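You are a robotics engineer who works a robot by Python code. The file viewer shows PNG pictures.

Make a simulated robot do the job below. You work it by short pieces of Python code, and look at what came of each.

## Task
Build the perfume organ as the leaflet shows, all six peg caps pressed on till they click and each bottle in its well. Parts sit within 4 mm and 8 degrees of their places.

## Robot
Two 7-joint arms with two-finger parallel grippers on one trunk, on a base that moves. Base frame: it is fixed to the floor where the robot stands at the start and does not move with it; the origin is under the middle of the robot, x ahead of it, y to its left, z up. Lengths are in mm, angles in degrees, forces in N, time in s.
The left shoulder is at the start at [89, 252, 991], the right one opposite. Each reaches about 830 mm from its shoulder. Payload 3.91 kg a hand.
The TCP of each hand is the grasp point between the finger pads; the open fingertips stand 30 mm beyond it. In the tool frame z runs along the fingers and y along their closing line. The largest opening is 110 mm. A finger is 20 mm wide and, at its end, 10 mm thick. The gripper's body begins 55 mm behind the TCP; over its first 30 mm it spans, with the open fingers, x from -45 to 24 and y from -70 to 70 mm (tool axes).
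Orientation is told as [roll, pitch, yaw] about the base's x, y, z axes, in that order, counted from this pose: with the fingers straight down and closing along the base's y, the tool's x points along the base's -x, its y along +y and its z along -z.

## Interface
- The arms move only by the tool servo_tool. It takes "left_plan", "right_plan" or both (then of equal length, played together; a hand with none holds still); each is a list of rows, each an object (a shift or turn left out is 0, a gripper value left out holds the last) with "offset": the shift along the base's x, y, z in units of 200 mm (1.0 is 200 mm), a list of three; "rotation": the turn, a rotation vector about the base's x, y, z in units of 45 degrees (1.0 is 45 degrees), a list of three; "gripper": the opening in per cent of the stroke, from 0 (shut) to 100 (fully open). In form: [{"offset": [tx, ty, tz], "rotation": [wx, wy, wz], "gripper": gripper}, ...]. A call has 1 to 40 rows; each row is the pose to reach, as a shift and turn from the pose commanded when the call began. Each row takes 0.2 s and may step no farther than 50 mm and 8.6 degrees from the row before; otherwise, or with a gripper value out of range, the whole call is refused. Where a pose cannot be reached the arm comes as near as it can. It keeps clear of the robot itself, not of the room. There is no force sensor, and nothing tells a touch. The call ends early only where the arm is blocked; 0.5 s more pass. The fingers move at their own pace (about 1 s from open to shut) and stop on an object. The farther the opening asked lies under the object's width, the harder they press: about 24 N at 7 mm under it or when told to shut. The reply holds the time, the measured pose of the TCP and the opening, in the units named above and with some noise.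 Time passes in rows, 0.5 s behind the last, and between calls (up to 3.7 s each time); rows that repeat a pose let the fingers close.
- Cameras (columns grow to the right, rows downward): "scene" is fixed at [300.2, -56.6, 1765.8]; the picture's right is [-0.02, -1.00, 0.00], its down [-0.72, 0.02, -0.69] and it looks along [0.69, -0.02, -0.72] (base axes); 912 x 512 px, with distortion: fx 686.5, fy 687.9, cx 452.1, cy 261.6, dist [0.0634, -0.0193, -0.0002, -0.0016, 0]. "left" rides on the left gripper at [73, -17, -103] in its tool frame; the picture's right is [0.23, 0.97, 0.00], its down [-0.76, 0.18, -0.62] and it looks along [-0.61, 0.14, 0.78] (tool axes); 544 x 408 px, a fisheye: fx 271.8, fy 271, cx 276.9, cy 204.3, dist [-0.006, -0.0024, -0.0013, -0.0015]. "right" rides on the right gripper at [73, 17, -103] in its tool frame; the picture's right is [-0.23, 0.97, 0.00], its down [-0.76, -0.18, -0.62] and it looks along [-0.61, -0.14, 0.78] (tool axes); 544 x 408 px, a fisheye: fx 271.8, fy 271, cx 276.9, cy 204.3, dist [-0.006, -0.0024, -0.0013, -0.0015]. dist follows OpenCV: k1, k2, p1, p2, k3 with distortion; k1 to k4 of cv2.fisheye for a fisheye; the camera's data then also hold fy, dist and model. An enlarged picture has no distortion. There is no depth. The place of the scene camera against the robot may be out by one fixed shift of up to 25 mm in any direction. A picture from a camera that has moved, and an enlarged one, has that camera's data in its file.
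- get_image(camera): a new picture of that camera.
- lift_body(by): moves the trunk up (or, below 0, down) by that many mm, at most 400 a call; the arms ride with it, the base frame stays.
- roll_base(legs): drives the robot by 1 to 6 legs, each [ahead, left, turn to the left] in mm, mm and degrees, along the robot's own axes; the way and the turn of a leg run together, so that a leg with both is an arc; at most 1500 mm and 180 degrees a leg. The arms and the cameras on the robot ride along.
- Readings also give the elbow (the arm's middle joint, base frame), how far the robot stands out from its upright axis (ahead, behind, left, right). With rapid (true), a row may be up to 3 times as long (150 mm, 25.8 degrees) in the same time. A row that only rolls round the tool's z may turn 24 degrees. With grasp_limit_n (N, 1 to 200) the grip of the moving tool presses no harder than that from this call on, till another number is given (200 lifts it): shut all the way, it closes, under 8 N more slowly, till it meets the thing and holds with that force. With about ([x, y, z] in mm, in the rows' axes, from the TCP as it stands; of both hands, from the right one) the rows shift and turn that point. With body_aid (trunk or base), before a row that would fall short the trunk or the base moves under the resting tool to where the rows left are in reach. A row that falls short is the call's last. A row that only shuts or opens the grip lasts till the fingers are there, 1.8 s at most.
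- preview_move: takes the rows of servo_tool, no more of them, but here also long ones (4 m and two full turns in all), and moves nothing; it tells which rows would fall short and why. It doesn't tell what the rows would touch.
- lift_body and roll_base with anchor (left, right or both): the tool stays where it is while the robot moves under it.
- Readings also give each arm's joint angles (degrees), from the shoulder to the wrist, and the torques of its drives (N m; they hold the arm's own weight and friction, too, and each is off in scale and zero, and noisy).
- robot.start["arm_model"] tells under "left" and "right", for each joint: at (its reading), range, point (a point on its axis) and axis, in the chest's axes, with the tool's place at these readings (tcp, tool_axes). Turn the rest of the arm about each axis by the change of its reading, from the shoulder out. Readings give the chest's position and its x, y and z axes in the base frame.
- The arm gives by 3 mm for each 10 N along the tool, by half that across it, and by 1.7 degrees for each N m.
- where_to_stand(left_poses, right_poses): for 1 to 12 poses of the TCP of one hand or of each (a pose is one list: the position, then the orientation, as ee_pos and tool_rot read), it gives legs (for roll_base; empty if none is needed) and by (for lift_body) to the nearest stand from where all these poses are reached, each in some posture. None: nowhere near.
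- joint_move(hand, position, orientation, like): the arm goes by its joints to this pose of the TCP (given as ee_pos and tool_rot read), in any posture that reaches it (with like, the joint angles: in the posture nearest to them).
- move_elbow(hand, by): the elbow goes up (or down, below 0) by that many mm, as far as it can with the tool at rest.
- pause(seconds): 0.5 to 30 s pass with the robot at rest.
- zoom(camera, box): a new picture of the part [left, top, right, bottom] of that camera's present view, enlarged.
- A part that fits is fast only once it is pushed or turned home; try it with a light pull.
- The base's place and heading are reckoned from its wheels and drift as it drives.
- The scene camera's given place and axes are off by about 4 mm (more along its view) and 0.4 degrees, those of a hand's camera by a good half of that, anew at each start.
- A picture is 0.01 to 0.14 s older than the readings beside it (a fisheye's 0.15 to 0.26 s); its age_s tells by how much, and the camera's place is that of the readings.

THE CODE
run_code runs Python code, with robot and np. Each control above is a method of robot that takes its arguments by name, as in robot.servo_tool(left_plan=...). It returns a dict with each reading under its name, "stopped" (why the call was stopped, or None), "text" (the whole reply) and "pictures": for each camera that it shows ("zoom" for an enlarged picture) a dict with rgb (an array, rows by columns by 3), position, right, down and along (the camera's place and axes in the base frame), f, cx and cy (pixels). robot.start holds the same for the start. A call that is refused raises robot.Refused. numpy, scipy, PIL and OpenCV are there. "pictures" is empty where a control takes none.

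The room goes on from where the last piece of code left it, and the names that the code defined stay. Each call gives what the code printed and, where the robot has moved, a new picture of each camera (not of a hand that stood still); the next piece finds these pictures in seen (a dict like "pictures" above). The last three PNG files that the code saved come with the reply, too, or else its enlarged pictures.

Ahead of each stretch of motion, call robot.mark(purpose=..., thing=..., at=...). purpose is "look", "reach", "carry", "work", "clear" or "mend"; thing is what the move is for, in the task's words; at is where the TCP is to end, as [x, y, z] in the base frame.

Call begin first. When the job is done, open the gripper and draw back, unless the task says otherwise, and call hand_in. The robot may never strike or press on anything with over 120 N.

Request:
begin()

```text
The code runs in /workdir/runs/start0.
t: 0.0
left_ee_pos: [568.5, 189.8, 1113.3]
left_tool_rot: [0.0, 0.0, 0.1]
left_opening: 110.0
left_joint angles: [158.9, 24.5, -89.3, 64.0, -68.1, 115.2, -135.3]
left_joint torques: [13.82, -1.05, 5.07, -1.9, 0.0, 0.06, -0.07]
left_elbow: [355.2, 362.5, 1161.9]
right_ee_pos: [379.7, -204.7, 1091.5]
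right_tool_rot: [0.1, 0.0, 0.0]
right_opening: 110.1
right_joint angles: [157.9, 44.7, -73.3, 111.0, -51.6, 115.2, -101.4]
right_joint torques: [13.04, -3.8, 4.94, -2.48, -0.13, 0.18, 0.05]
right_elbow: [303.8, -465.6, 1134.6]
trunk travel left (down, up): [-250.0, 264.0]
robot x, y, heading: [2.3, -1.8, 0.0]
stands out: [622.0, 321.0, 431.0, 537.0]
chest position: [73.4, -0.9, 1002.2]
chest axes: [[0.8068, 0.0, -0.5908], [0.0, 1.0, 0.0], [0.5908, 0.0, 0.8068]]
at 0 s; pictures: scene, right, left
```

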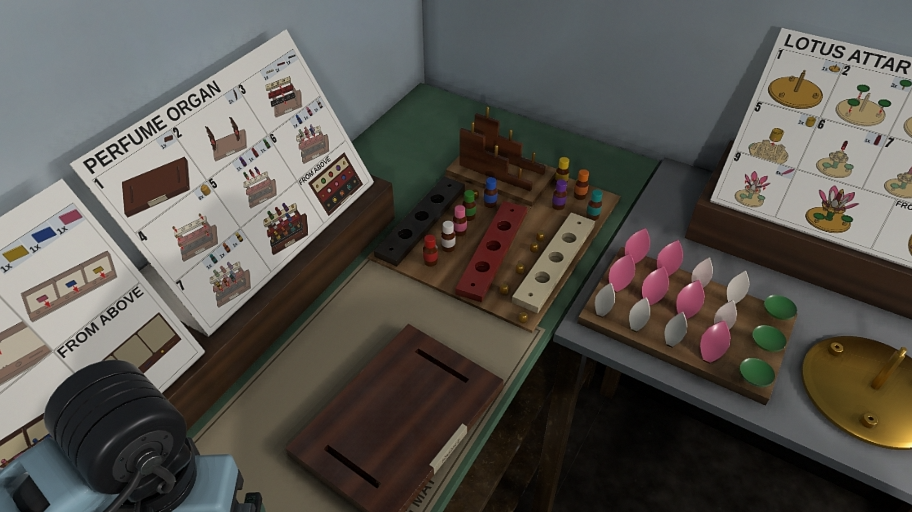

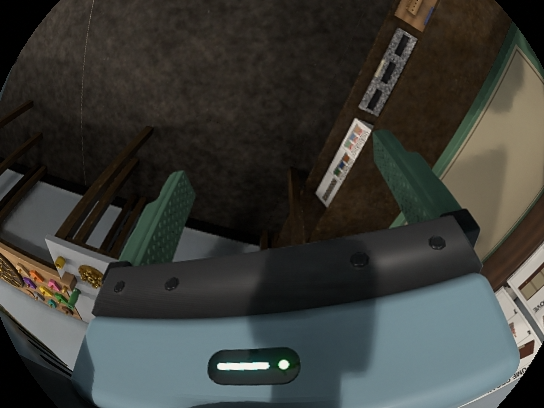

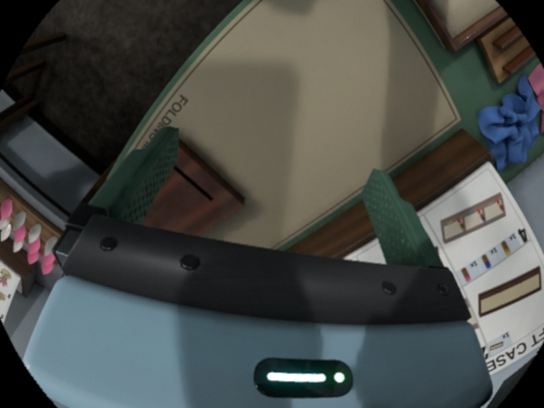

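```python
from PIL import Image
import json
print(robot.start.keys())
print(robot.start['arm_model'])
def z(box,name,cam='scene'):
    r=robot.zoom(camera=cam,box=box)
    p=r['pictures']['zoom']
    Image.fromarray(p['rgb']).save(name+'.png')
    print(name,{k:v for k,v in p.items() if k!='rgb'},p['rgb'].shape)
    return p
z1=z([60,20,390,340],'leaf')
z2=z([360,90,640,340],'tray')
z3=z([270,310,520,512],'base')
```

```text
dict_keys(['stopped', 'text', 't', 'left_ee_pos', 'left_tool_rot', 'left_opening', 'left_joint angles', 'left_joint torques', 'left_elbow', 'right_ee_pos', 'right_tool_rot', 'right_opening', 'right_joint angles', 'right_joint torques', 'right_elbow', 'trunk travel left (down, up)', 'robot x, y, heading', 'stands out', 'chest position', 'chest axes', 'pictures', 'arm_model'])
{'left': {'at': [158.85, 24.49, -89.31, 63.97, -68.05, 115.16, -135.32], 'range': [[-66.0, 170.0], [-23.0, 147.0], [-147.0, 147.0], [2.0, 144.0], [-164.0, 164.0], [-115.0, 115.0], [-172.0, 172.0]], 'point': [[20.0, 182.0, 0.0], [20.0, 252.0, 0.0], [52.8, 293.4, 84.7], [133.4, 362.7, 294.2], [166.8, 323.3, 383.1], [222.9, 190.5, 534.3], [255.4, 190.5, 489.9]], 'axis': [[0.0, -1.0, 0.0], [-0.9327, 0.0, 0.3607], [-0.3283, -0.4145, -0.8488], [0.9344, -0.011, -0.3561], [-0.2683, 0.6357, -0.7238], [0.5665, 0.7118, 0.4152], [-0.5911, 0.0, 0.8066]], 'slides': [False, False, False, False, False, False, False], 'tcp': [335.2, 190.5, 381.0], 'tool_axes': [[-0.8066, -0.0012, -0.5911], [-0.0009, 1.0, -0.0007], [0.5911, 0.0, -0.8066]]}, 'right': {'at': [157.86, 44.7, -73.29, 110.98, -51.64, 115.16, -101.35], 'range': [[-66.0, 170.0], [-23.0, 147.0], [-147.0, 147.0], [2.0, 144.0], [-164.0, 164.0], [-115.0, 115.0], [-172.0, 172.0]], 'point': [[20.0, -182.0, 0.0], [20.0, -252.0, 0.0], [46.8, -322.2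, 65.7], [108.8, -465.7, 241.1], [105.6, -390.8, 311.4], [83.2, -205.4, 405.0], [115.7, -205.4, 360.7]], 'axis': [[0.0, -1.0, 0.0], [0.9262, 0.0, -0.377], [0.2679, -0.7034, 0.6584], [-0.9634, -0.2043, 0.1738], [-0.1074, 0.8875, 0.4481], [-0.7906, 0.1971, -0.5798], [0.5913, -0.0003, -0.8064]], 'slides': [False, False, False, False, False, False, False], 'tcp': [195.5, -205.5, 251.8], 'tool_axes': [[-0.8064, 0.0002, -0.5913], [0.0003, 1.0, -0.0001], [0.5913, -0.0003, -0.8064]]}}
leaf {'position': array([ 300.2,  -56.6, 1765.8]), 'right': array([-0.0237, -0.9997,  0.    ]), 'down': array([-0.721 ,  0.0171, -0.6928]), 'along': array([ 0.6926, -0.0164, -0.7212]), 'f': 1112.1, 'cx': 747.1, 'cy': 387.2, 'age_s': 0.095} (514, 912, 3)
tray {'position': array([ 300.2,  -56.6, 1765.8]), 'right': array([-0.0237, -0.9997,  0.    ]), 'down': array([-0.721 ,  0.0171, -0.6928]), 'along': array([ 0.6926, -0.0164, -0.7212]), 'f': 1418.1, 'cx': 357.4, 'cy': 352.2, 'age_s': 0.095} (514, 912, 3)
base {'position': array([ 300.2,  -56.6, 1765.8]), 'right': array([-0.0237, -0.9997,  0.    ]), 'down': array([-0.721 ,  0.0171, -0.6928]), 'along': array([ 0.6926, -0.0164, -0.7212]), 'f': 1765.0, 'cx': 601.3, 'cy': -123.7, 'age_s': 0.095} (514, 912, 3)
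at 0 s; pictures: leaf.png, tray.png, base.png
```

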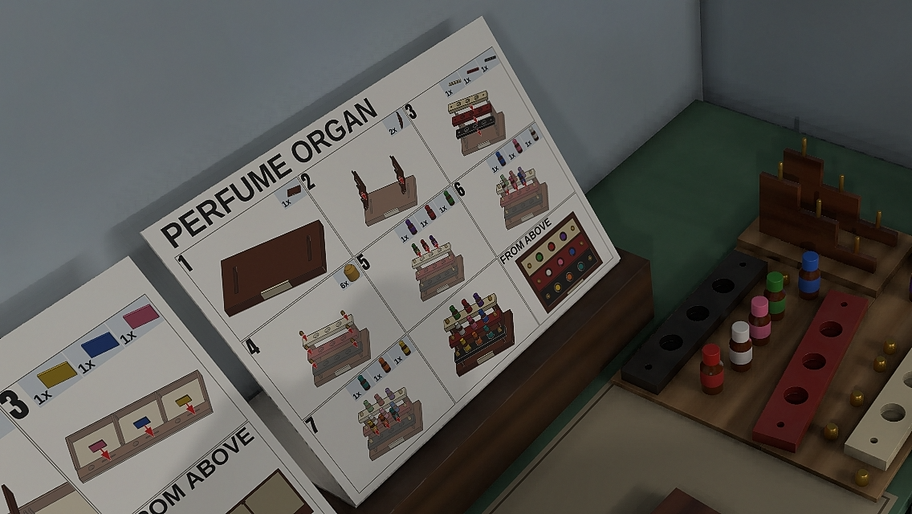

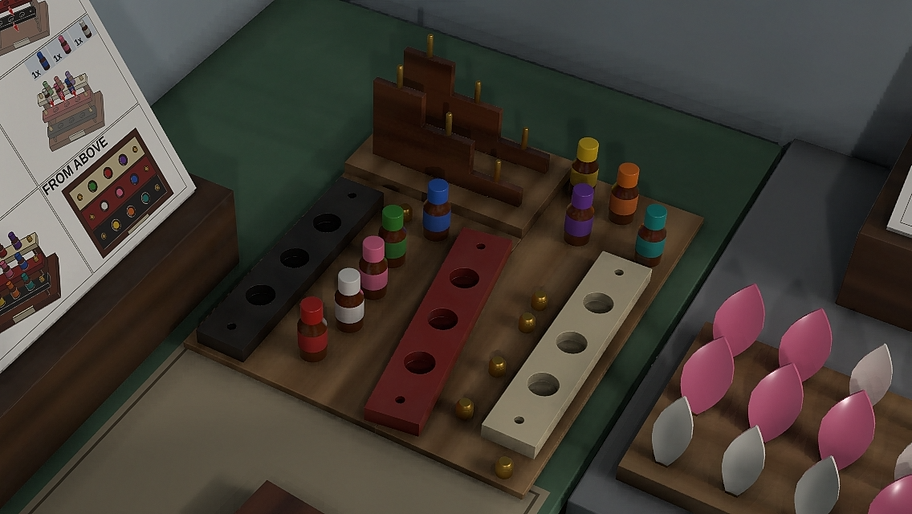

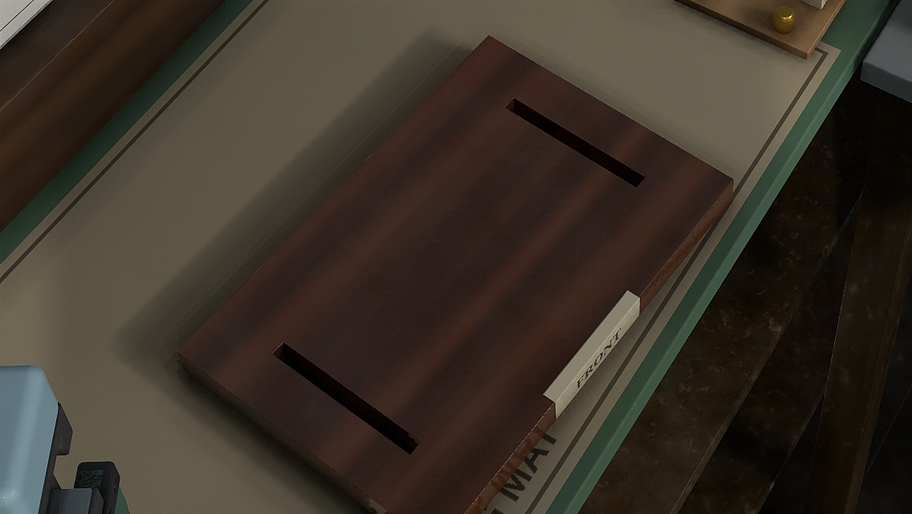

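```python
z([100,120,252,206],'l1')
z([200,55,352,141],'l2')
z([140,180,292,266],'l3')
```

```text
l1 {'position': array([ 300.2,  -56.6, 1765.8]), 'right': array([-0.0237, -0.9997,  0.    ]), 'down': array([-0.721 ,  0.0171, -0.6928]), 'along': array([ 0.6926, -0.0164, -0.7212]), 'f': 4125.0, 'cx': 2091.0, 'cy': 841.6, 'age_s': 0.095} (514, 912, 3)
l2 {'position': array([ 300.2,  -56.6, 1765.8]), 'right': array([-0.0237, -0.9997,  0.    ]), 'down': array([-0.721 ,  0.0171, -0.6928]), 'along': array([ 0.6926, -0.0164, -0.7212]), 'f': 4121.0, 'cx': 1501.8, 'cy': 1228.4, 'age_s': 0.095} (514, 912, 3)
l3 {'position': array([ 300.2,  -56.6, 1765.8]), 'right': array([-0.0237, -0.9997,  0.    ]), 'down': array([-0.721 ,  0.0171, -0.6928]), 'along': array([ 0.6926, -0.0164, -0.7212]), 'f': 4128.9, 'cx': 1860.3, 'cy': 487.3, 'age_s': 0.095} (514, 912, 3)
at 0 s; pictures: l1.png, l2.png, l3.png
```

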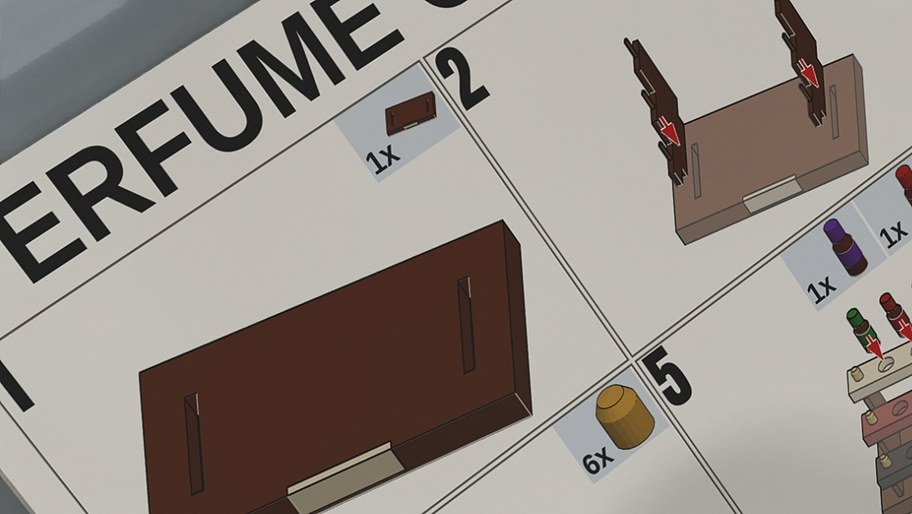

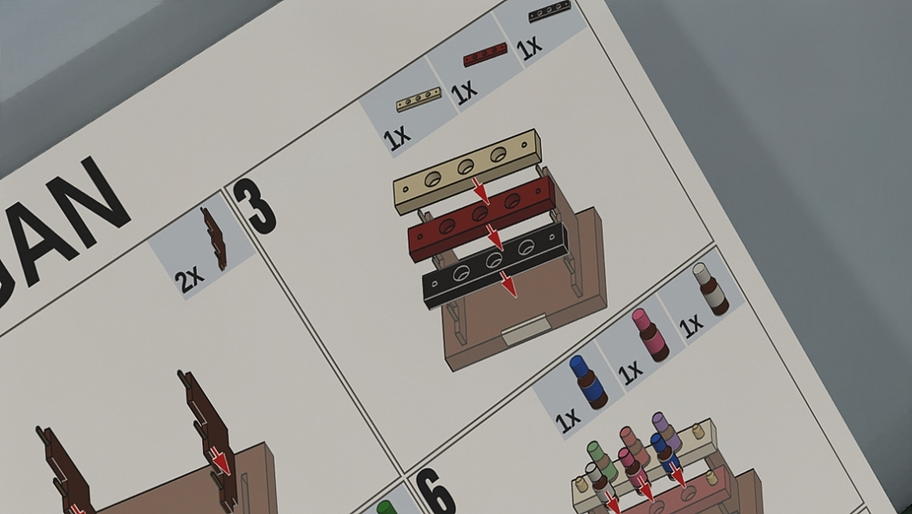

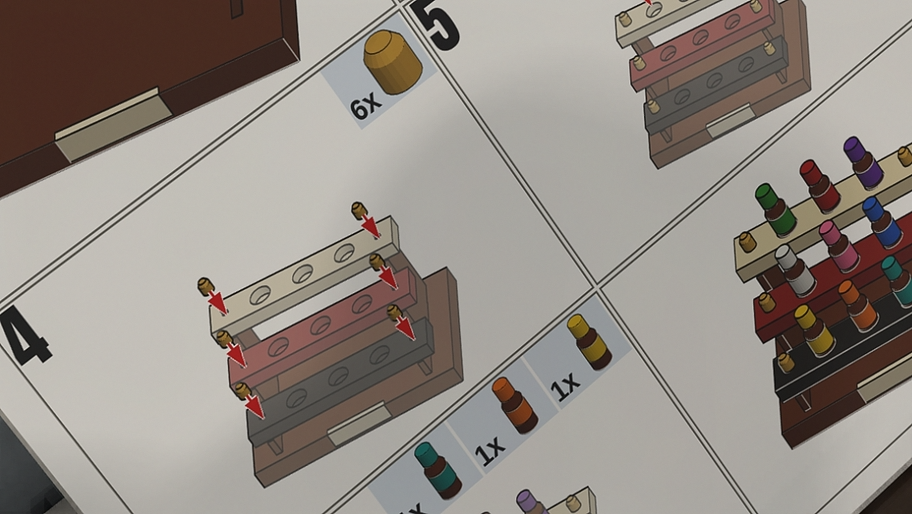

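```python
z([220,95,372,181],'l4')
z([230,145,382,231],'l5')
z([160,230,312,316],'l6')
```

```text
l4 {'position': array([ 300.2,  -56.6, 1765.8]), 'right': array([-0.0237, -0.9997,  0.    ]), 'down': array([-0.721 ,  0.0171, -0.6928]), 'along': array([ 0.6926, -0.0164, -0.7212]), 'f': 4117.2, 'cx': 1384.4, 'cy': 991.9, 'age_s': 0.095} (514, 912, 3)
l5 {'position': array([ 300.2,  -56.6, 1765.8]), 'right': array([-0.0237, -0.9997,  0.    ]), 'down': array([-0.721 ,  0.0171, -0.6928]), 'along': array([ 0.6926, -0.0164, -0.7212]), 'f': 4113.2, 'cx': 1325.1, 'cy': 695.2, 'age_s': 0.095} (514, 912, 3)
l6 {'position': array([ 300.2,  -56.6, 1765.8]), 'right': array([-0.0237, -0.9997,  0.    ]), 'down': array([-0.721 ,  0.0171, -0.6928]), 'along': array([ 0.6926, -0.0164, -0.7212]), 'f': 4125.0, 'cx': 1741.6, 'cy': 188.7, 'age_s': 0.095} (514, 912, 3)
at 0 s; pictures: l4.png, l5.png, l6.png
```

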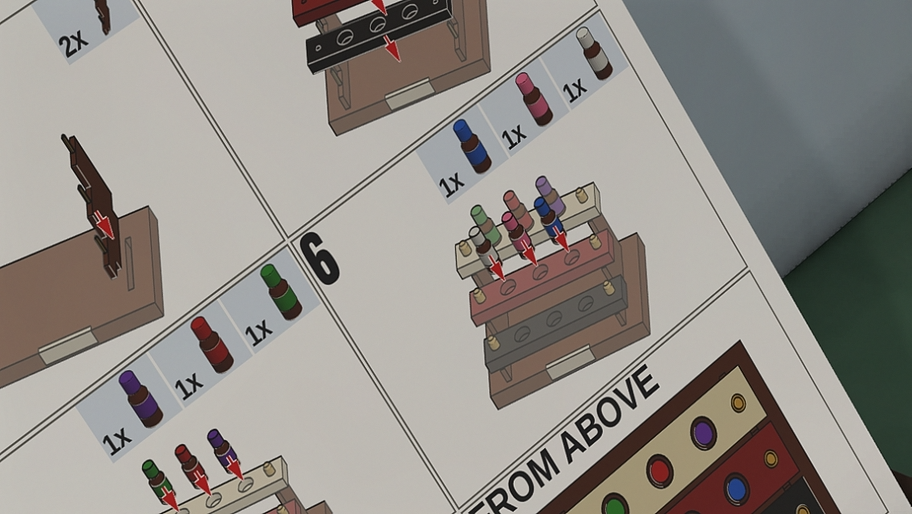

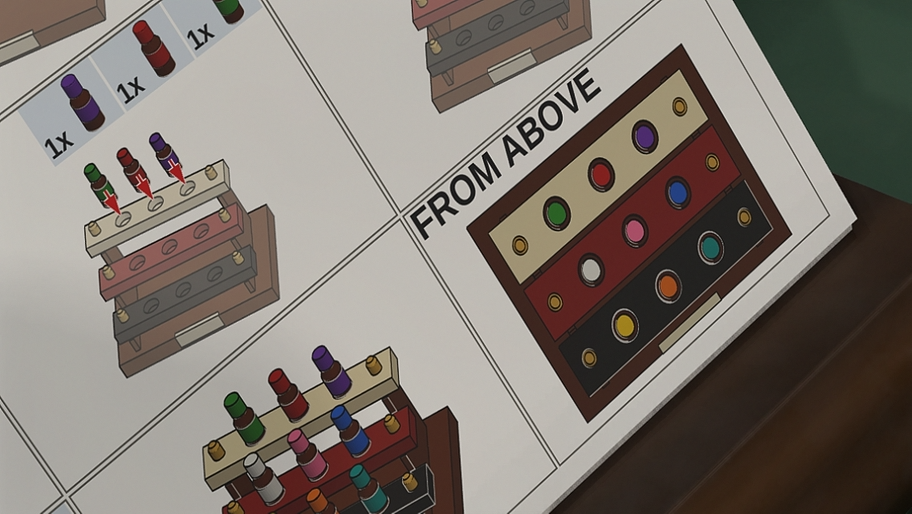

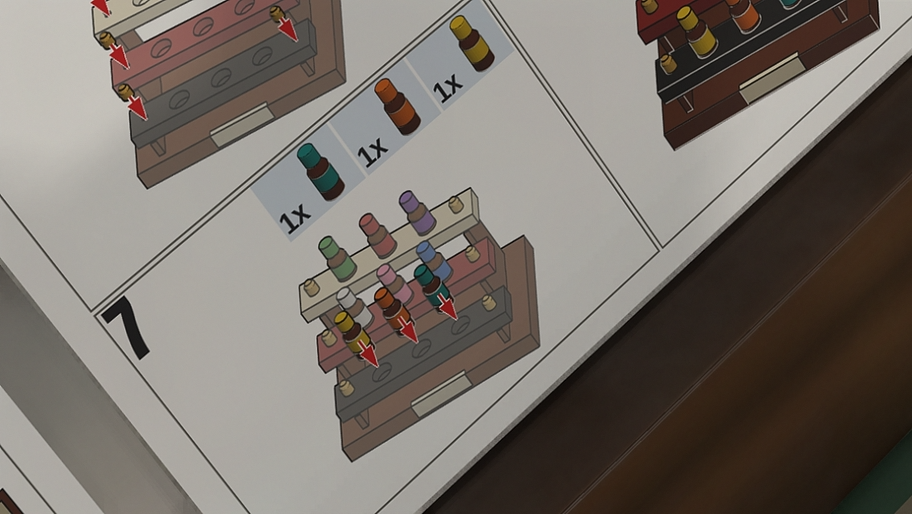

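```python
zA=z([430,100,582,186],'a')
zB=z([365,180,517,266],'b')
zC=z([440,230,592,330],'c')
```

```text
a {'position': array([ 300.2,  -56.6, 1765.8]), 'right': array([-0.0237, -0.9997,  0.    ]), 'down': array([-0.721 ,  0.0171, -0.6928]), 'along': array([ 0.6926, -0.0164, -0.7212]), 'f': 4127.4, 'cx': 132.7, 'cy': 966.2, 'age_s': 0.095} (514, 912, 3)
b {'position': array([ 300.2,  -56.6, 1765.8]), 'right': array([-0.0237, -0.9997,  0.    ]), 'down': array([-0.721 ,  0.0171, -0.6928]), 'along': array([ 0.6926, -0.0164, -0.7212]), 'f': 4113.2, 'cx': 522.1, 'cy': 487.5, 'age_s': 0.095} (514, 912, 3)
c {'position': array([ 300.2,  -56.6, 1765.8]), 'right': array([-0.0237, -0.9997,  0.    ]), 'down': array([-0.721 ,  0.0171, -0.6928]), 'along': array([ 0.6926, -0.0164, -0.7212]), 'f': 3537.1, 'cx': 127.2, 'cy': 162.2, 'age_s': 0.095} (514, 912, 3)
at 0 s; pictures: a.png, b.png, c.png
```

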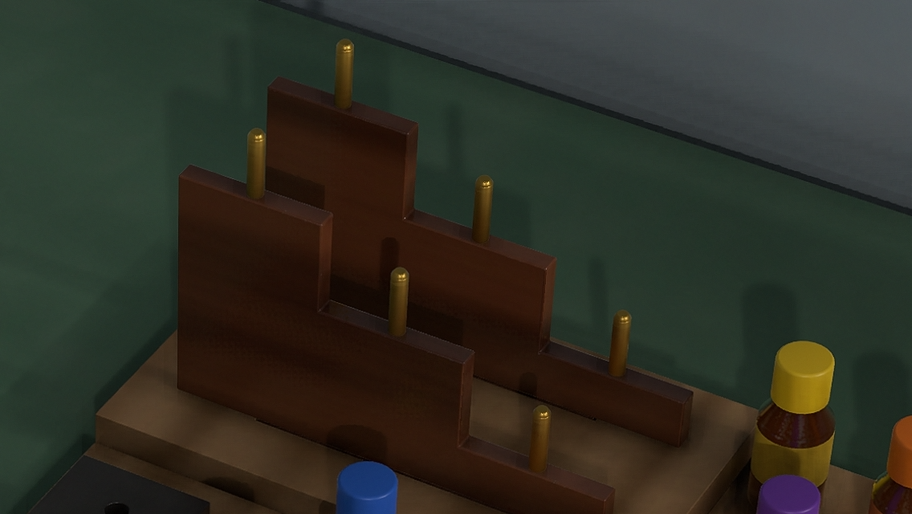

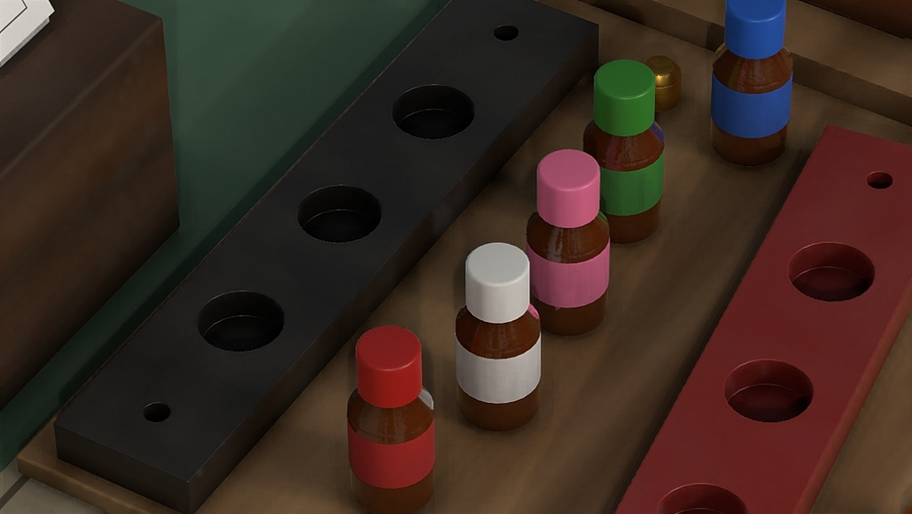

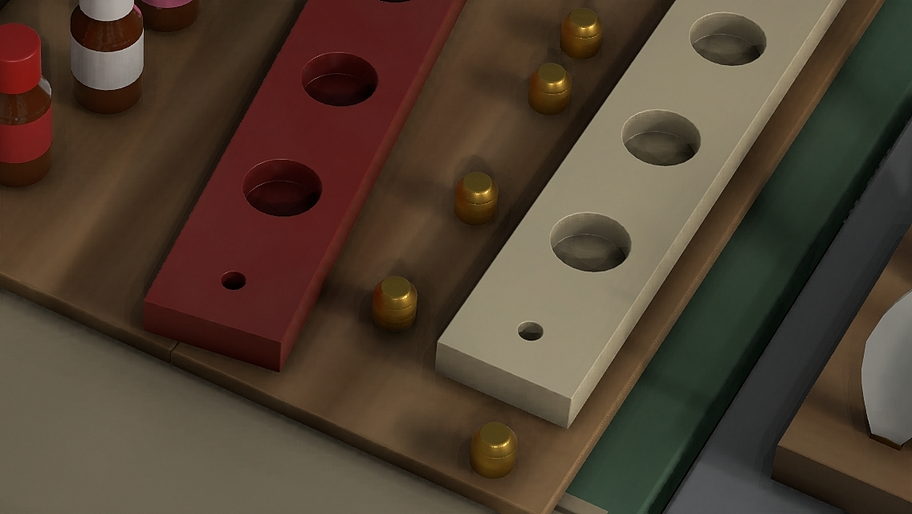

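```python
import cv2
for k,v in robot.start['pictures'].items():
    print(k,{a:b for a,b in v.items() if a!='rgb'})
zL=z([130,110,290,260],'L1','left')
zS=z([280,420,432,506],'S1')
zS2=z([380,315,532,401],'S2')
```

```text
scene {'position': array([ 300.2,  -56.6, 1765.8]), 'right': array([-0.0237, -0.9997,  0.    ]), 'down': array([-0.721 ,  0.0171, -0.6928]), 'along': array([ 0.6926, -0.0164, -0.7212]), 'f': 686.5, 'cx': 452.1, 'cy': 261.6, 'fy': 687.9, 'dist': array([ 0.0634, -0.0193, -0.0002, -0.0016,  0.    ]), 'model': 'radial', 'age_s': 0.095}
right {'position': array([ 307.6, -189.5, 1193.5]), 'right': array([2.279e-01, 9.737e-01, 2.000e-04]), 'down': array([ 0.7605, -0.1781,  0.6244]), 'along': array([ 0.608 , -0.1421, -0.7811]), 'f': 271.8, 'cx': 276.9, 'cy': 204.3, 'fy': 271.0, 'dist': array([-0.006 , -0.0024, -0.0013, -0.0015]), 'model': 'fisheye', 'age_s': 0.188}
left {'position': array([ 495.3,  173. , 1215.1]), 'right': array([-0.229 ,  0.9735, -0.0016]), 'down': array([0.7599, 0.1798, 0.6246]), 'along': array([ 0.6083,  0.1418, -0.7809]), 'f': 271.8, 'cx': 276.9, 'cy': 204.3, 'fy': 271.0, 'dist': array([-0.006 , -0.0024, -0.0013, -0.0015]), 'model': 'fisheye', 'age_s': 0.195}
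L1 {'position': array([ 495.3,  173. , 1215.1]), 'right': array([-0.229 ,  0.9735, -0.0016]), 'down': array([0.7599, 0.1798, 0.6246]), 'along': array([ 0.6083,  0.1418, -0.7809]), 'f': 797.1, 'cx': 503.7, 'cy': 341.3, 'age_s': 0.195} (544, 544, 3)
S1 {'position': array([ 300.2,  -56.6, 1765.8]), 'right': array([-0.0237, -0.9997,  0.    ]), 'down': array([-0.721 ,  0.0171, -0.6928]), 'along': array([ 0.6926, -0.0164, -0.7212]), 'f': 4140.7, 'cx': 1030.5, 'cy': -946.4, 'age_s': 0.095} (514, 912, 3)
S2 {'position': array([ 300.2,  -56.6, 1765.8]), 'right': array([-0.0237, -0.9997,  0.    ]), 'down': array([-0.721 ,  0.0171, -0.6928]), 'along': array([ 0.6926, -0.0164, -0.7212]), 'f': 4121.0, 'cx': 432.3, 'cy': -319.4, 'age_s': 0.095} (514, 912, 3)
at 0 s; pictures: L1.png, S1.png, S2.png
```

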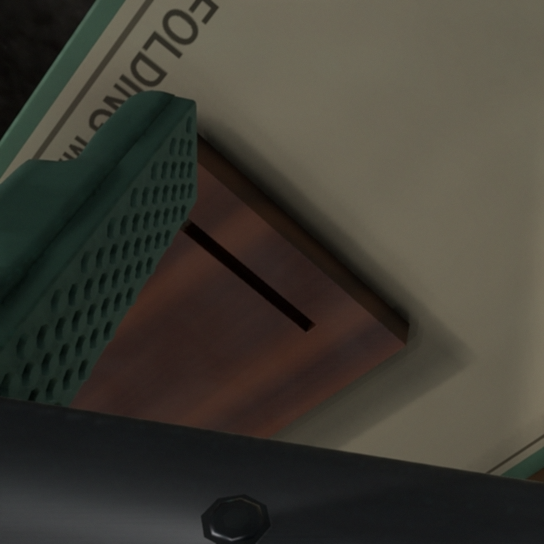

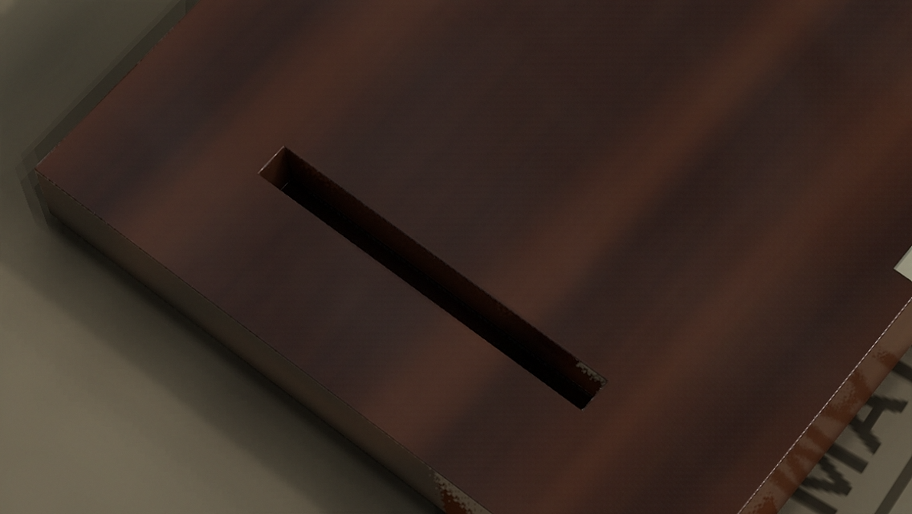

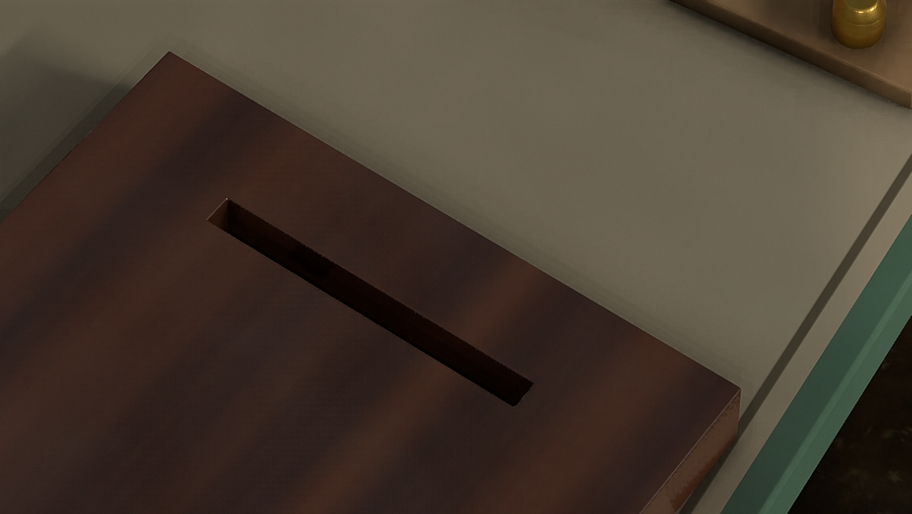

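```python
np.set_printoptions(precision=1,suppress=True,linewidth=160)
def ray(p,u,v):
    fy=p.get('fy',p['f'])
    if p.get('model')=='fisheye':
        K=np.array([[p['f'],0,p['cx']],[0,fy,p['cy']],[0,0,1]])
        x,y=cv2.fisheye.undistortPoints(np.array([[[u,v]]],float),K,np.array(p['dist'],float))[0,0]
    elif p.get('model')=='radial':
        K=np.array([[p['f'],0,p['cx']],[0,fy,p['cy']],[0,0,1]])
        x,y=cv2.undistortPoints(np.array([[[u,v]]],float),K,np.array(p['dist'],float))[0,0]
    else:
        x=(u-p['cx'])/p['f'];y=(v-p['cy'])/fy
    d=p['along']+x*p['right']+y*p['down']
    return np.array(p['position'],float),d/np.linalg.norm(d)
def atz(p,u,v,zz):
    o,d=ray(p,u,v); return o+d*(zz-o[2])/d[2]
def tri(*rs):
    A=np.zeros((3,3));b=np.zeros(3)
    for o,d in rs:
        M=np.eye(3)-np.outer(d,d);A+=M;b+=M@o
    X=np.linalg.solve(A,b)
    return X,[round(float(np.linalg.norm(np.cross(X-o,d))),1) for o,d in rs]
def proj(p,X):
    X=np.atleast_2d(X).astype(float)-p['position']
    c=np.stack([X@p['right'],X@p['down'],X@p['along']],1)
    fy=p.get('fy',p['f'])
    K=np.array([[p['f'],0,p['cx']],[0,fy,p['cy']],[0,0,1]])
    if p.get('model')=='fisheye':
        r=np.hypot(c[:,0],c[:,1]);th=np.arctan2(r,c[:,2]);k=p['dist']
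        td=th*(1+k[0]*th**2+k[1]*th**4+k[2]*th**6+k[3]*th**8)
        return np.stack([p['f']*td*c[:,0]/r+p['cx'],fy*td*c[:,1]/r+p['cy']],1)
    if p.get('model')=='radial':
        return cv2.projectPoints(c,np.zeros(3),np.zeros(3),K,np.array(p['dist'],float))[0][:,0]
    return np.stack([p['f']*c[:,0]/c[:,2]+p['cx'],fy*c[:,1]/c[:,2]+p['cy']],1)
print(tri(ray(zL,407,343),ray(zS,35,167)))
print(tri(ray(zL,316,325),ray(zS,258,173)))
print(tri(ray(zL,309,332),ray(zS,285,147)))
print(tri(ray(zL,409,322),ray(zS,50,218)))
```

```text
(array([837.5, 186.5, 797.9]), [0.9, 0.9])
(array([828.5, 126.8, 807.9]), [1.2, 1.2])
(array([839.1, 122. , 802.7]), [0.7, 0.7])
(array([832.7, 185.2, 780.5]), [0.5, 0.5])
at 0 s; pictures: none, as the robot has not moved
```

```python
zt=800
print('base corners',atz(zS,35,167,zt),atz(zS2,169,52,zt),atz(zS2,740,388,zt))
print('slot L',[atz(zS,*q,zt) for q in [(258,173),(285,147),(607,381),(584,409)]])
print('slot R',[atz(zS2,*q,zt) for q in [(206,219),(228,199),(533,383),(515,406)]])
print('base bottom', atz(zS2,740,388,zt), [atz(zS2,738,433,h) for h in (780,782,784)])
zs=806
print('black holes',[atz(zB,*q,zs) for q in [(156,411),(241,320),(339,213),(433,111),(506,33)]])
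print('black corners',[atz(zB,*q,zs) for q in [(56,421),(189,484),(599,24)]], [atz(zB,190,511,h) for h in (790,792,794)])
print('red holes',[atz(zC,*q,zs) for q in [(233,280),(283,187),(340,78)]],atz(zB,879,180,zs))
print('red corners',[atz(zC,*q,zs) for q in [(145,301),(280,342)]],[atz(zC,279,371,h) for h in (790,792,794)])
print('cream holes',[atz(zC,*q,zs) for q in [(530,330),(591,241),(661,138),(728,38)]],atz(z2,619,272,zs))
print('cream corners',[atz(zC,*q,zs) for q in [(436,343),(570,398)]],[atz(zC,568,428,h) for h in (790,792,794)])
sc=robot.start['pictures']['scene']
print('table front edge',[atz(sc,*q,780) for q in [(445,511),(548,345),(660,162)]])
print('table back',[atz(sc,*q,780) for q in [(424,84),(350,140)]])
print('other table',[atz(sc,*q,780) for q in [(553,335),(911,508),(664,160)]])
print('tray',[atz(sc,*q,790) for q in [(369,257),(533,330),(620,197)]])
```

```text
base corners [837.  186.6 800. ] [1075.6    3.8  800. ] [ 952.1 -157.9  800. ]
slot L [array([834. , 129.2, 800. ]), array([841.2, 123. , 800. ]), array([775.2,  36.9, 800. ]), array([768. ,  42.2, 800. ])]
slot R [array([1013.7,   -8.1,  800. ]), array([1020.7,  -14.4,  800. ]), array([ 955.1, -100.2,  800. ]), array([947.6, -94.9, 800. ])]
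base bottom [ 952.1 -157.9  800. ] [array([ 950.5, -158.3,  780. ]), array([ 949.2, -158.1,  782. ]), array([ 947.9, -157.9,  784. ])]
black holes [array([1259.7,   41.3,  806. ]), array([1302.4,   14.3,  806. ]), array([1355. ,  -18.3,  806. ]), array([1407.8,  -51.2,  806. ]), array([1450.2,  -78. ,  806. ])]
black corners [array([1255.9,   74. ,  806. ]), array([1226.1,   29.4,  806. ]), array([1454.4, -111.8,  806. ])] [array([1229.2,   30.1,  790. ]), array([1227.3,   29.9,  792. ]), array([1225.4,   29.7,  794. ])]
red holes [array([1161.5, -115.6,  806. ]), array([1207.7, -136.3,  806. ]), array([1264.9, -161.4,  806. ])] [1367.6 -206.3  806. ]
red corners [array([1152. ,  -83.2,  806. ]), array([1131.2, -131.1,  806. ])] [array([1131.2, -131.2,  790. ]), array([1129.5, -131.1,  792. ]), array([1127.8, -130.9,  794. ])]
cream holes [array([1134.8, -221.3,  806. ]), array([1177.6, -248.3,  806. ]), array([1229.9, -280.8,  806. ]), array([1283.4, -313.9,  806. ])] [1326.1 -340.6  806. ]
cream corners [array([1129.4, -187. ,  806. ]), array([1102.6, -232.2,  806. ])] [array([1102.1, -232.9,  790. ]), array([1100.5, -232.5,  792. ]), array([1098.8, -232.2,  794. ])]
table front edge [array([740.5, -56.8, 780. ]), array([1037.4, -244.9,  780. ]), array([1552. , -564.2,  780. ])]
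table back [array([1895.4,  -20.6,  780. ]), array([1654.3,  155. ,  780. ])]
other table [array([1059.4, -256.7,  780. ]), array([ 735.8, -734.5,  780. ]), array([1559.1, -575. ,  780. ])]
tray [array([1253.8,   85.5,  790. ]), array([1063.8, -220.2,  790. ]), array([1421.6, -445.7,  790. ])]
at 0 s; pictures: none, as the robot has not moved
```

```python
def zb(box,name,cam='scene',gam=0.5):
    r=robot.zoom(camera=cam,box=box)
    p=r['pictures']['zoom']
    im=(255*(p['rgb']/255.)**gam).astype(np.uint8)
    Image.fromarray(im).save(name+'.png')
    return p
zF=zb([420,300,800,512],'floor')
zR=zb([200,0,544,300],'R1','right')
Image.fromarray((255*(robot.start['pictures']['right']['rgb']/255.)**0.5).astype(np.uint8)).resize((1088,816)).save('R2.png')
```

```text
at 0 s; pictures: floor.png, R1.png, R2.png
```

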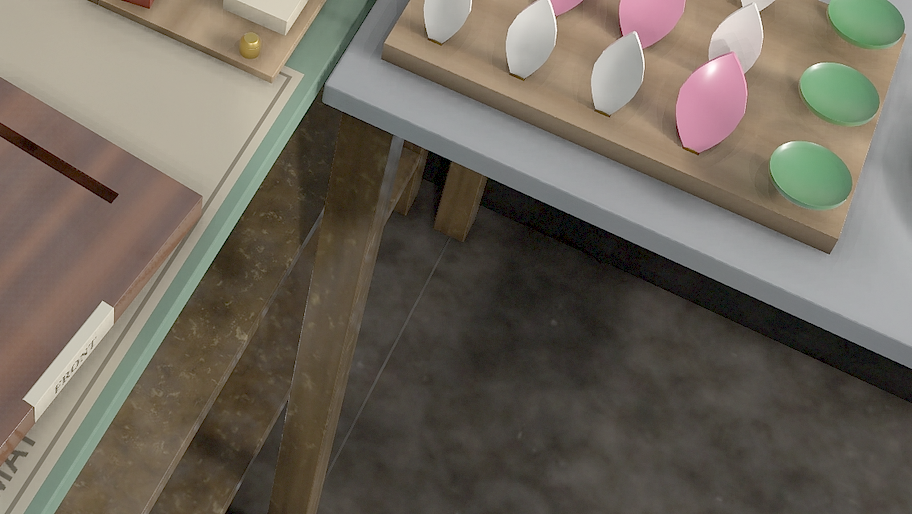

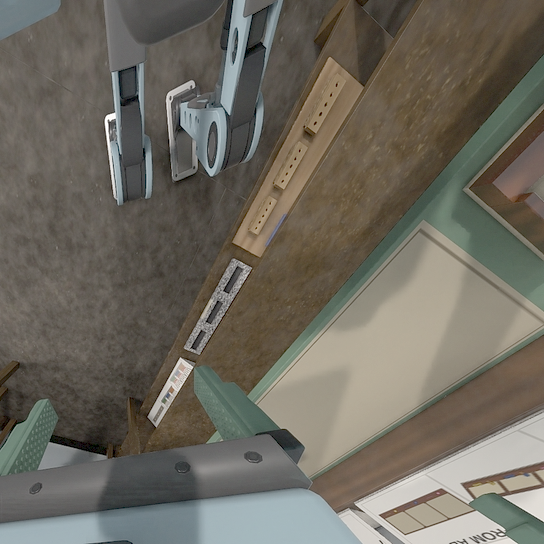

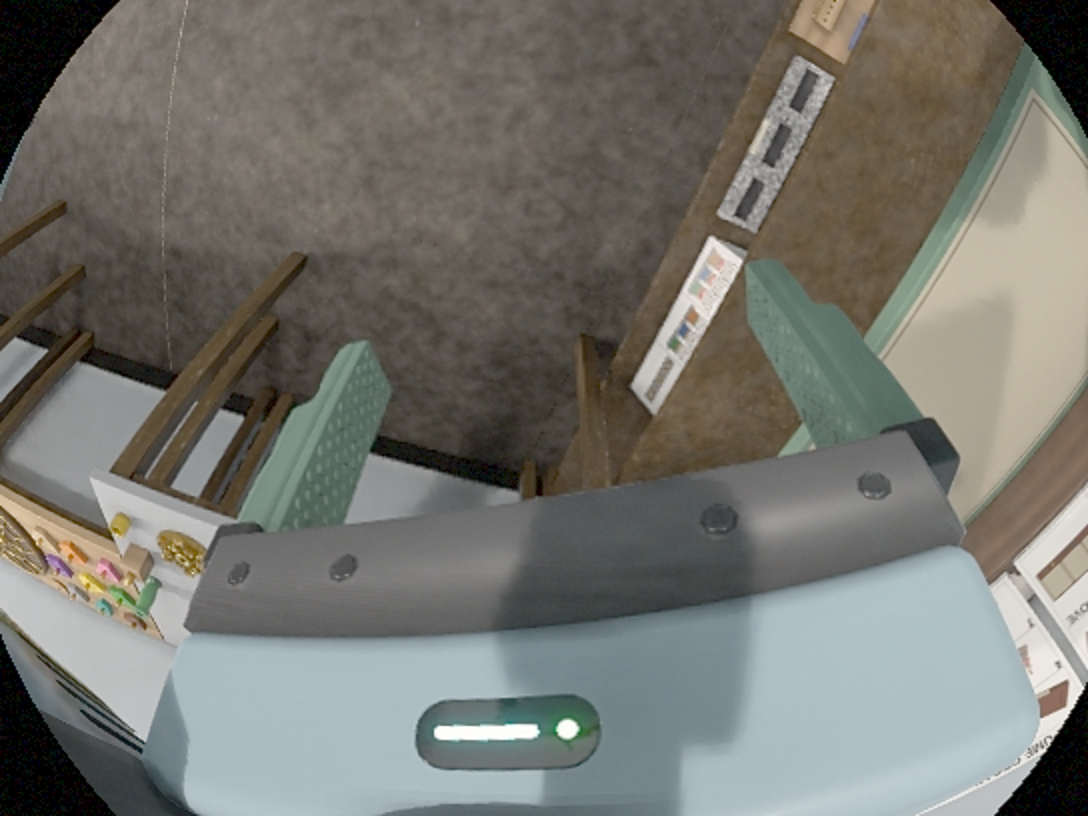

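```python
print({k:v for k,v in zR.items() if k!='rgb'})
print('feet',[atz(zR,*q,20) for q in [(166,92),(195,82),(174,182),(198,175),(106,115),(112,200)]])
for h in (300,400,450,500): print('knee',h,[atz(zR,*q,h) for q in [(213,175),(245,163),(130,203)]])
rp=robot.start['pictures']['right']
C=np.array([1059,-257.]);a=np.radians(-32.4);U=np.array([np.cos(a),np.sin(a)]);V=np.array([-U[1],U[0]])
def uv(P): P=np.array(P)[:2]-C; return np.array([P@U,P@V])
print('grey leg foot',atz(rp,585/2,336/2,0),uv(atz(rp,585/2,336/2,0)), uv(atz(rp,298/2,255/2,0)))
print('table edge',[uv(atz(rp,*q,780)) for q in [(782/2,455/2),(870/2,330/2),(1025/2,45/2)]])
for h in (100,200,300,400): print('low shelf edge',h,[uv(atz(rp,*q,h)) for q in [(610/2,370/2),(700/2,180/2),(785/2,5/2)]],[uv(atz(zF,*q,h)) for q in [(147,512),(322,212),(226,512),(287,403)]])
print('robot',uv([0,0]))
# frames
for h in (810,820):
    print(h,[ (atz(zA,*q,h),uv(atz(zA,*q,h))) for q in [(178,386),(679,445),(692,432)]])
for nm,q in dict(yellow=(583,197),orange=(623,215),purple=(578,237),teal=(649,260),blue=(436,232),green=(393,258),pink=(373,290),white=(349,323),red=(312,353)).items():
    P=atz(z2,*q,790);print(nm,P,uv(P))
```

```text
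{'position': array([ 307.6, -189.5, 1193.5]), 'right': array([0.2, 1. , 0. ]), 'down': array([ 0.8, -0.2,  0.6]), 'along': array([ 0.6, -0.1, -0.8]), 'f': 198.1, 'cx': 119.0, 'cy': 424.6, 'age_s': 0.188}
feet [array([-86.8,  59.3,  20. ]), array([-83.3, 150.7,  20. ]), array([110.2,  73.4,  20. ]), array([113.5, 162.8,  20. ]), array([ -90.1, -141.2,   20. ]), array([ 100.9, -169.5,   20. ])]
knee 300 [array([169.6, 120.7, 300. ]), array([167.7, 207. , 300. ]), array([ 168.7, -122.4,  300. ])]
knee 400 [array([185.1,  86. , 400. ]), array([183.4, 162.6, 400. ]), array([ 184.2, -129.9,  400. ])]
knee 450 [array([192.8,  68.6, 450. ]), array([191.2, 140.4, 450. ]), array([ 192. , -133.6,  450. ])]
knee 500 [array([200.5,  51.3, 500. ]), array([199. , 118.2, 500. ]), array([ 199.8, -137.4,  500. ])]
grey leg foot [1022.8 -274.7    0. ] [-21.1 -34.3] [ -25.5 -799.2]
table edge [array([-379.7,   27. ]), array([-554.6,   24.3]), array([-899.4,   27.6])]
low shelf edge 100 [array([-5.3, 32.5]), array([-515.2,   27.7]), array([-941.5,   34.9])] [array([-76.4,  83.8]), array([348. ,  85.8]), array([-34.5,  14.1]), array([107.1,  13.8])]
low shelf edge 200 [array([-66.1,  -2.1]), array([-529.4,   -6.4]), array([-916.8,    0.1])] [array([-116.7,   64.5]), array([282.2,  66.4]), array([-77.3,  -1. ]), array([55.8, -1.3])]
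low shelf edge 300 [array([-126.9,  -36.7]), array([-543.7,  -40.6]), array([-892. ,  -34.7])] [array([-157. ,   45.2]), array([216.4,  47. ]), array([-120.1,  -16. ]), array([  4.4, -16.4])]
low shelf edge 400 [array([-187.8,  -71.3]), array([-557.9,  -74.7]), array([-867.2,  -69.5])] [array([-197.3,   26. ]), array([150.6,  27.6]), array([-163. ,  -31.1]), array([-46.9, -31.4])]
robot [-1031.9  -350.4]
810 [(array([1516.3, -102.2,  810. ]), array([303.2, 375.7])), (array([1477.4, -284.2,  810. ]), array([367.8, 201.3])), (array([1484.8, -289.8,  810. ]), array([377.1, 200.5]))]
820 [(array([1503.6, -101.7,  820. ]), array([292.2, 369.3])), (array([1465.1, -281.8,  820. ]), array([356.1, 196.7])), (array([1472.4, -287.4,  820. ]), array([365.3, 195.9]))]
yellow [1461.  -324.7  790. ] [375.7 158.3]
orange [1430.8 -362.8  790. ] [370.6 109.8]
purple [1397.2 -310.9  790. ] [314.4 135.7]
teal [1360.3 -378.5  790. ] [319.6  58.9]
blue [1408.5 -164.5  790. ] [245.5 265.3]
green [1369.5 -118.2  790. ] [187.8 283.6]
pink [1322.8  -96.4  790. ] [136.7 277. ]
white [1276.9  -71.5  790. ] [ 84.6 273.3]
red [1237.3  -35.5  790. ] [ 31.8 282.6]
at 0 s; pictures: none, as the robot has not moved
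```

```python
def W(u,v,zz): 
    P=C+u*U+v*V; return [float(P[0]),float(P[1]),float(zz)]
poses=[W(335,290,900)+[0,0,57],W(335,290,960)+[0,0,57],W(375,158,870)+[0,0,0],W(150,340,825)+[0,0,-32],W(-397,150,880)+[0,0,53],W(-172,130,880)+[0,0,53],W(-284,141,950)+[0,0,-37]]
r=robot.where_to_stand(right_poses=poses);print(r['text'])
r=robot.where_to_stand(left_poses=poses);print(r['text'])
r=robot.where_to_stand(right_poses=poses[:4]);print(r['text'])
r=robot.where_to_stand(right_poses=poses[:1]);print(r['text'])
r=robot.where_to_stand(left_poses=poses[:1]);print(r['text'])
```

```text
legs: [[675.0, -300.0, 0.0], [0.0, 0.0, 60.0]]
by: 0.0
legs: [[750.0, -450.0, 0.0], [0.0, 0.0, -60.0]]
by: 200.0
legs: [[675.0, -225.0, 0.0], [0.0, 0.0, 60.0]]
by: 0.0
legs: [[675.0, -225.0, 0.0], [0.0, 0.0, 60.0]]
by: 0.0
legs: [[750.0, -450.0, 0.0], [0.0, 0.0, -30.0]]
by: 100.0
at 0 s; pictures: scene
```

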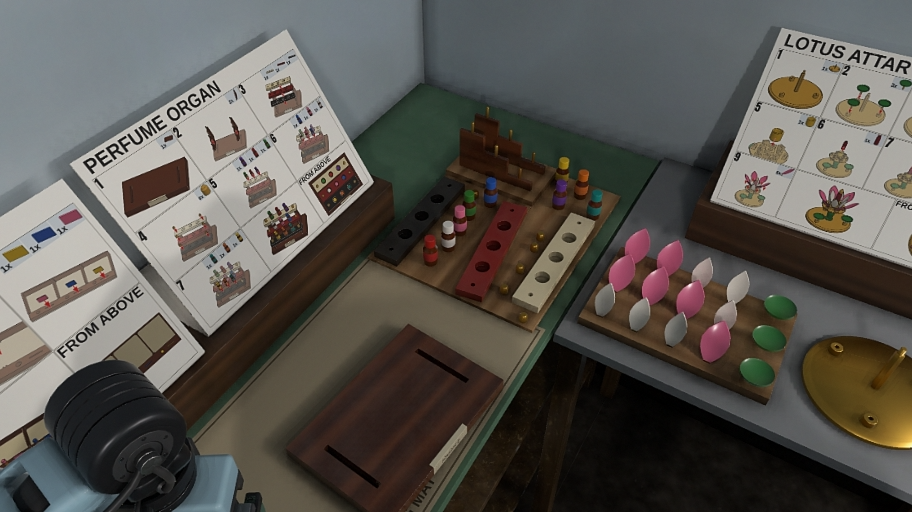

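```python
from scipy.spatial.transform import Rotation as Rot
from scipy.optimize import least_squares
AM=robot.start['arm_model']
R0=np.diag([-1.,1,-1])
def toolR(rpy): return Rot.from_euler('xyz',rpy,degrees=True).as_matrix()@R0
def rpy_of(R): return Rot.from_matrix(R@R0.T).as_euler('xyz',degrees=True)
def rodr(k,t):
    K=np.array([[0,-k[2],k[1]],[k[2],0,-k[0]],[-k[1],k[0],0]]);return np.eye(3)+np.sin(t)*K+(1-np.cos(t))*K@K
AMn={h:dict(at=np.array(m['at']),pt=np.array(m['point']),ax=np.array(m['axis'])/np.linalg.norm(m['axis'],axis=1)[:,None],tcp=np.array(m['tcp']),ta=np.array(m['tool_axes']).T,rg=np.array(m['range'])) for h,m in AM.items()}
def fk(h,q):
    m=AMn[h];R=np.eye(3);t=np.zeros(3);pts=[]
    for i in range(7):
        pts.append(R@m['pt'][i]+t)
        Ri=rodr(m['ax'][i],np.radians(q[i]-m['at'][i]));ti=m['pt'][i]-Ri@m['pt'][i]
        t=R@ti+t;R=R@Ri
    return R@m['tcp']+t,R@m['ta'],pts
ch0=np.array(robot.start['chest position'])-[2.3,-1.8,0];cA0=np.array(robot.start['chest axes']).T
p,R,pts=fk('right',AMn['right']['at']);print(ch0+cA0@p,cA0@R)
def ik(h,P,R,ch,cA,q0=None):
    m=AMn[h];Pc=cA.T@(np.array(P)-ch);Rc=cA.T@R
    mid=m['rg'].mean(1);half=(m['rg'][:,1]-m['rg'][:,0])/2
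    def f(q):
        p,r,_=fk(h,q)
        return np.r_[p-Pc,Rot.from_matrix(r@Rc.T).as_rotvec()*300,((q-mid)/half)**5*0.3]
    q0=np.clip(m['at'] if q0 is None else q0,m['rg'][:,0]+1,m['rg'][:,1]-1)
    s=least_squares(f,q0,bounds=(m['rg'][:,0],m['rg'][:,1]),max_nfev=60)
    q=s.x
    return q,np.linalg.norm(s.fun[:6]),np.min(np.minimum(q-m['rg'][:,0],m['rg'][:,1]-q)),ch+cA@fk(h,q)[2][3]
def standpose(u,v,hd,ch=ch0,cA=cA0):
    Rz=Rot.from_euler('z',hd,degrees=True).as_matrix()
    return np.array(W(u,v,0))+Rz@ch,Rz@cA
tests=[('frame',W(340,290,900),57),('frameup',W(340,290,1000),57),('yellow',W(375,158,865),57),('yellow2',W(375,158,865),-32),('black',W(115,345,830),-32),('cream',W(150,90,830),-32),('cap0',W(10,70,830),57),('slotL',W(-397,150,880),53),('slotLup',W(-397,150,1020),53),('slotR',W(-172,130,880),53),('shelfT',W(-284,195,990),-37),('shelfB',W(-284,87,850),-37),('botT',W(-346,200,1040),53)]
import time;t0=time.time()
for st in [(-301,-242,60),(-301,-260,45),(-301,-260,30)]:
    ch,cA=standpose(*st);print(st)
    for nm,P,yw in tests:
        q,e,mg,el=ik('right',P,toolR([0,0,yw]),ch,cA);print('  ',nm,q,round(e,1),round(mg,1),uv(el),round(el[2]))
print(time.time()-t0)
print('riser',uv(atz(zB,180,227,780)),[uv(atz(zB,162,18,h)) for h in (860,880,900)])
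print('leaflet',[ (uv(atz(sc,*q,880))) for q in [(206,336),(373,179)]],[[ (uv(atz(sc,*q,h))) for q in [(70,162),(288,30)]] for h in (1050,1100,1150)])
```

```text
[ 377.6 -204.6 1089.9] [[-1.  0.  0.]
 [ 0.  1. -0.]
 [-0. -0. -1.]]
(-301, -242, 60)
   frame [ 153.6   76.6 -108.2   75.2  -90.    97.8 -172. ] 62.9 0.0 [259.  -33.6] 1030
   frameup [ 161.1   72.3 -103.    70.3  -90.   109.8 -172. ] 74.3 0.0 [249.7 -22. ] 1059
   yellow [  98.6   99.1  -56.7   94.3  -90.    95.2 -172. ] 69.2 0.0 [ 279.3 -147.6] 1018
   yellow2 [ 114.6   95.3  -68.4   80.1  -90.7  100.  -103. ] 0.0 15.0 [ 279.9 -130.8] 1002
   black [134.3  61.  -96.6  83.3 -86.2  90.9 -66. ] 0.0 24.1 [214.9  53.1] 1013
   cream [100.3 107.6 -63.  132.8 -83.   86.4 -61.2] 0.0 11.2 [ 273.9 -192.3] 1035
   cap0 [  60.8   69.7   -9.3  144.   -84.9  115.  -115.3] 25.7 0.0 [253.3 -54.6] 894
   slotL [141.2   1.3 -90.5  99.7 -75.3  87.4 -75.1] 0.0 24.3 [-89.6 176.6] 1076
   slotLup [153.8   0.2 -81.1  87.9 -62.4  99.  -80.9] 0.0 16.0 [-94.6 147.2] 1148
   slotR [141.2  42.1 -89.  133.4 -74.3  90.4 -81.6] 0.0 10.6 [136.3 121.6] 1060
   shelfT [152.1  19.6 -86.8 101.5 -63.6  96.3   1. ] 0.0 17.9 [ 17.7 149.4] 1133
   shelfB [138.5  18.7 -90.5 129.1 -78.8  85.3  26.9] 0.0 14.9 [ 10.9 176.2] 1059
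   botT [155.4   7.6 -83.9  85.4 -61.5 101.3 -90.7] 0.0 13.7 [-51.3 146. ] 1156
(-301, -260, 45)
   frame [ 138.4   50.2  -94.9   62.2  -90.    93.6 -172. ] 78.0 0.0 [244.3 -55.5] 1038
   frameup [ 145.7   47.8  -90.7   58.6  -90.   103.4 -172. ] 92.0 0.0 [234.6 -52.7] 1072
   yellow [ 141.    70.   -99.5   82.7  -90.    93.6 -172. ] 63.7 0.0 [ 288.6 -161. ] 1022
   yellow2 [ 138.5   65.4  -97.    66.1  -87.    95.9 -102.5] 0.0 19.1 [ 281.8 -134.4] 1022
   black [129.2  28.7 -90.4  55.2 -88.4  92.4 -76.5] 0.0 22.6 [159.9  39.9] 1006
   cream [132.3  74.4 -91.4 120.2 -86.4  93.  -57. ] 0.0 22.0 [ 293.7 -182.6] 1002
   cap0 [ 135.1   59.   -93.7  134.3  -84.    89.6 -116.8] 0.0 9.7 [268.9 -98. ] 1019
   slotL [141.5 -16.9 -90.1  79.9 -74.8  88.1 -91.4] 0.0 6.1 [-94.4  89.2] 1072
   slotLup [158.9 -18.1 -84.8  66.8 -59.2  96.8 -99.8] 0.0 4.9 [-109.6   49.9] 1159
   slotR [141.1  22.2 -91.  115.6 -75.6  88.3 -94.9] 0.0 26.7 [126.2  50.4] 1072
   shelfT [151.1  -0.8 -86.5  80.8 -65.7  96.7 -14.2] 0.0 18.3 [-5.2 71.3] 1132
   shelfB [138.6   3.3 -91.1 112.8 -78.7  84.9  10.9] 0.0 26.3 [24.  91.2] 1061
   botT [ 158.3  -13.5  -86.8   61.4  -60.1  100.4 -109.4] 0.0 9.5 [-82.9  54.6] 1160
(-301, -260, 30)
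   frame [ 136.    27.1  -94.    52.1  -90.    88.7 -172. ] 107.6 0.0 [214.4 -86. ] 1041
   frameup [ 142.3   26.1  -88.8   49.8  -90.    97.1 -172. ] 122.9 0.0 [206.5 -88.5] 1077
   yellow [ 135.2   45.5  -95.    71.8  -90.    90.3 -172. ] 77.7 0.0 [ 270.5 -176.2] 1028
   yellow2 [ 135.5   34.3  -98.9   41.8  -82.2   93.3 -110.9] 0.0 21.7 [ 240.  -118.7] 1033
   black [128.2  -9.1 -82.5  10.7 -96.8  91.5 -98.2] 16.7 8.7 [39.2 25.8] 1005
   cream [135.5  48.3 -96.9 106.1 -84.1  88.3 -60.7] 0.0 26.7 [ 276.4 -191.5] 1026
   cap0 [ 135.9   36.2  -95.4  119.8  -83.1   86.4 -123.9] 0.0 24.2 [ 245.8 -128.5] 1035
   slotL [ 144.8  -23.   -90.    80.3  -72.4   80.4 -100.3] 53.4 0.0 [-48.4  21.5] 1084
   slotLup [ 169.7  -23.   -90.    68.8  -46.9   83.6 -111.7] 51.3 0.0 [-78.7 -36.5] 1193
   slotR [ 141.     3.6  -90.7  100.3  -75.4   87.6 -106.7] 0.0 26.6 [103.7  -8.6] 1075
   shelfT [153.7 -21.1 -86.2  60.4 -64.5  96.9 -29.1] 0.0 1.9 [-46.4   4.3] 1130
   shelfB [138.8 -12.3 -90.2  99.3 -78.3  85.2  -1.9] 0.0 10.7 [17.4 23.1] 1060
   botT [ 165.1  -23.   -90.    58.   -51.8   91.4 -120. ] 41.5 0.0 [-71.5 -22.6] 1175
7.3758814334869385
riser [110.4 420.6] [array([125.1, 432.3]), array([105.8, 417.5]), array([ 86.5, 402.7])]
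leaflet [array([-364.6,  454.7]), array([ 96.3, 457. ])] [[array([-288.3,  770.6]), array([240.7, 760. ])], [array([-320.4,  700.2]), array([171.7, 690.4])], [array([-352.5,  629.8]), array([102.6, 620.7])]]
at 0 s; pictures: none, as the robot has not moved
```

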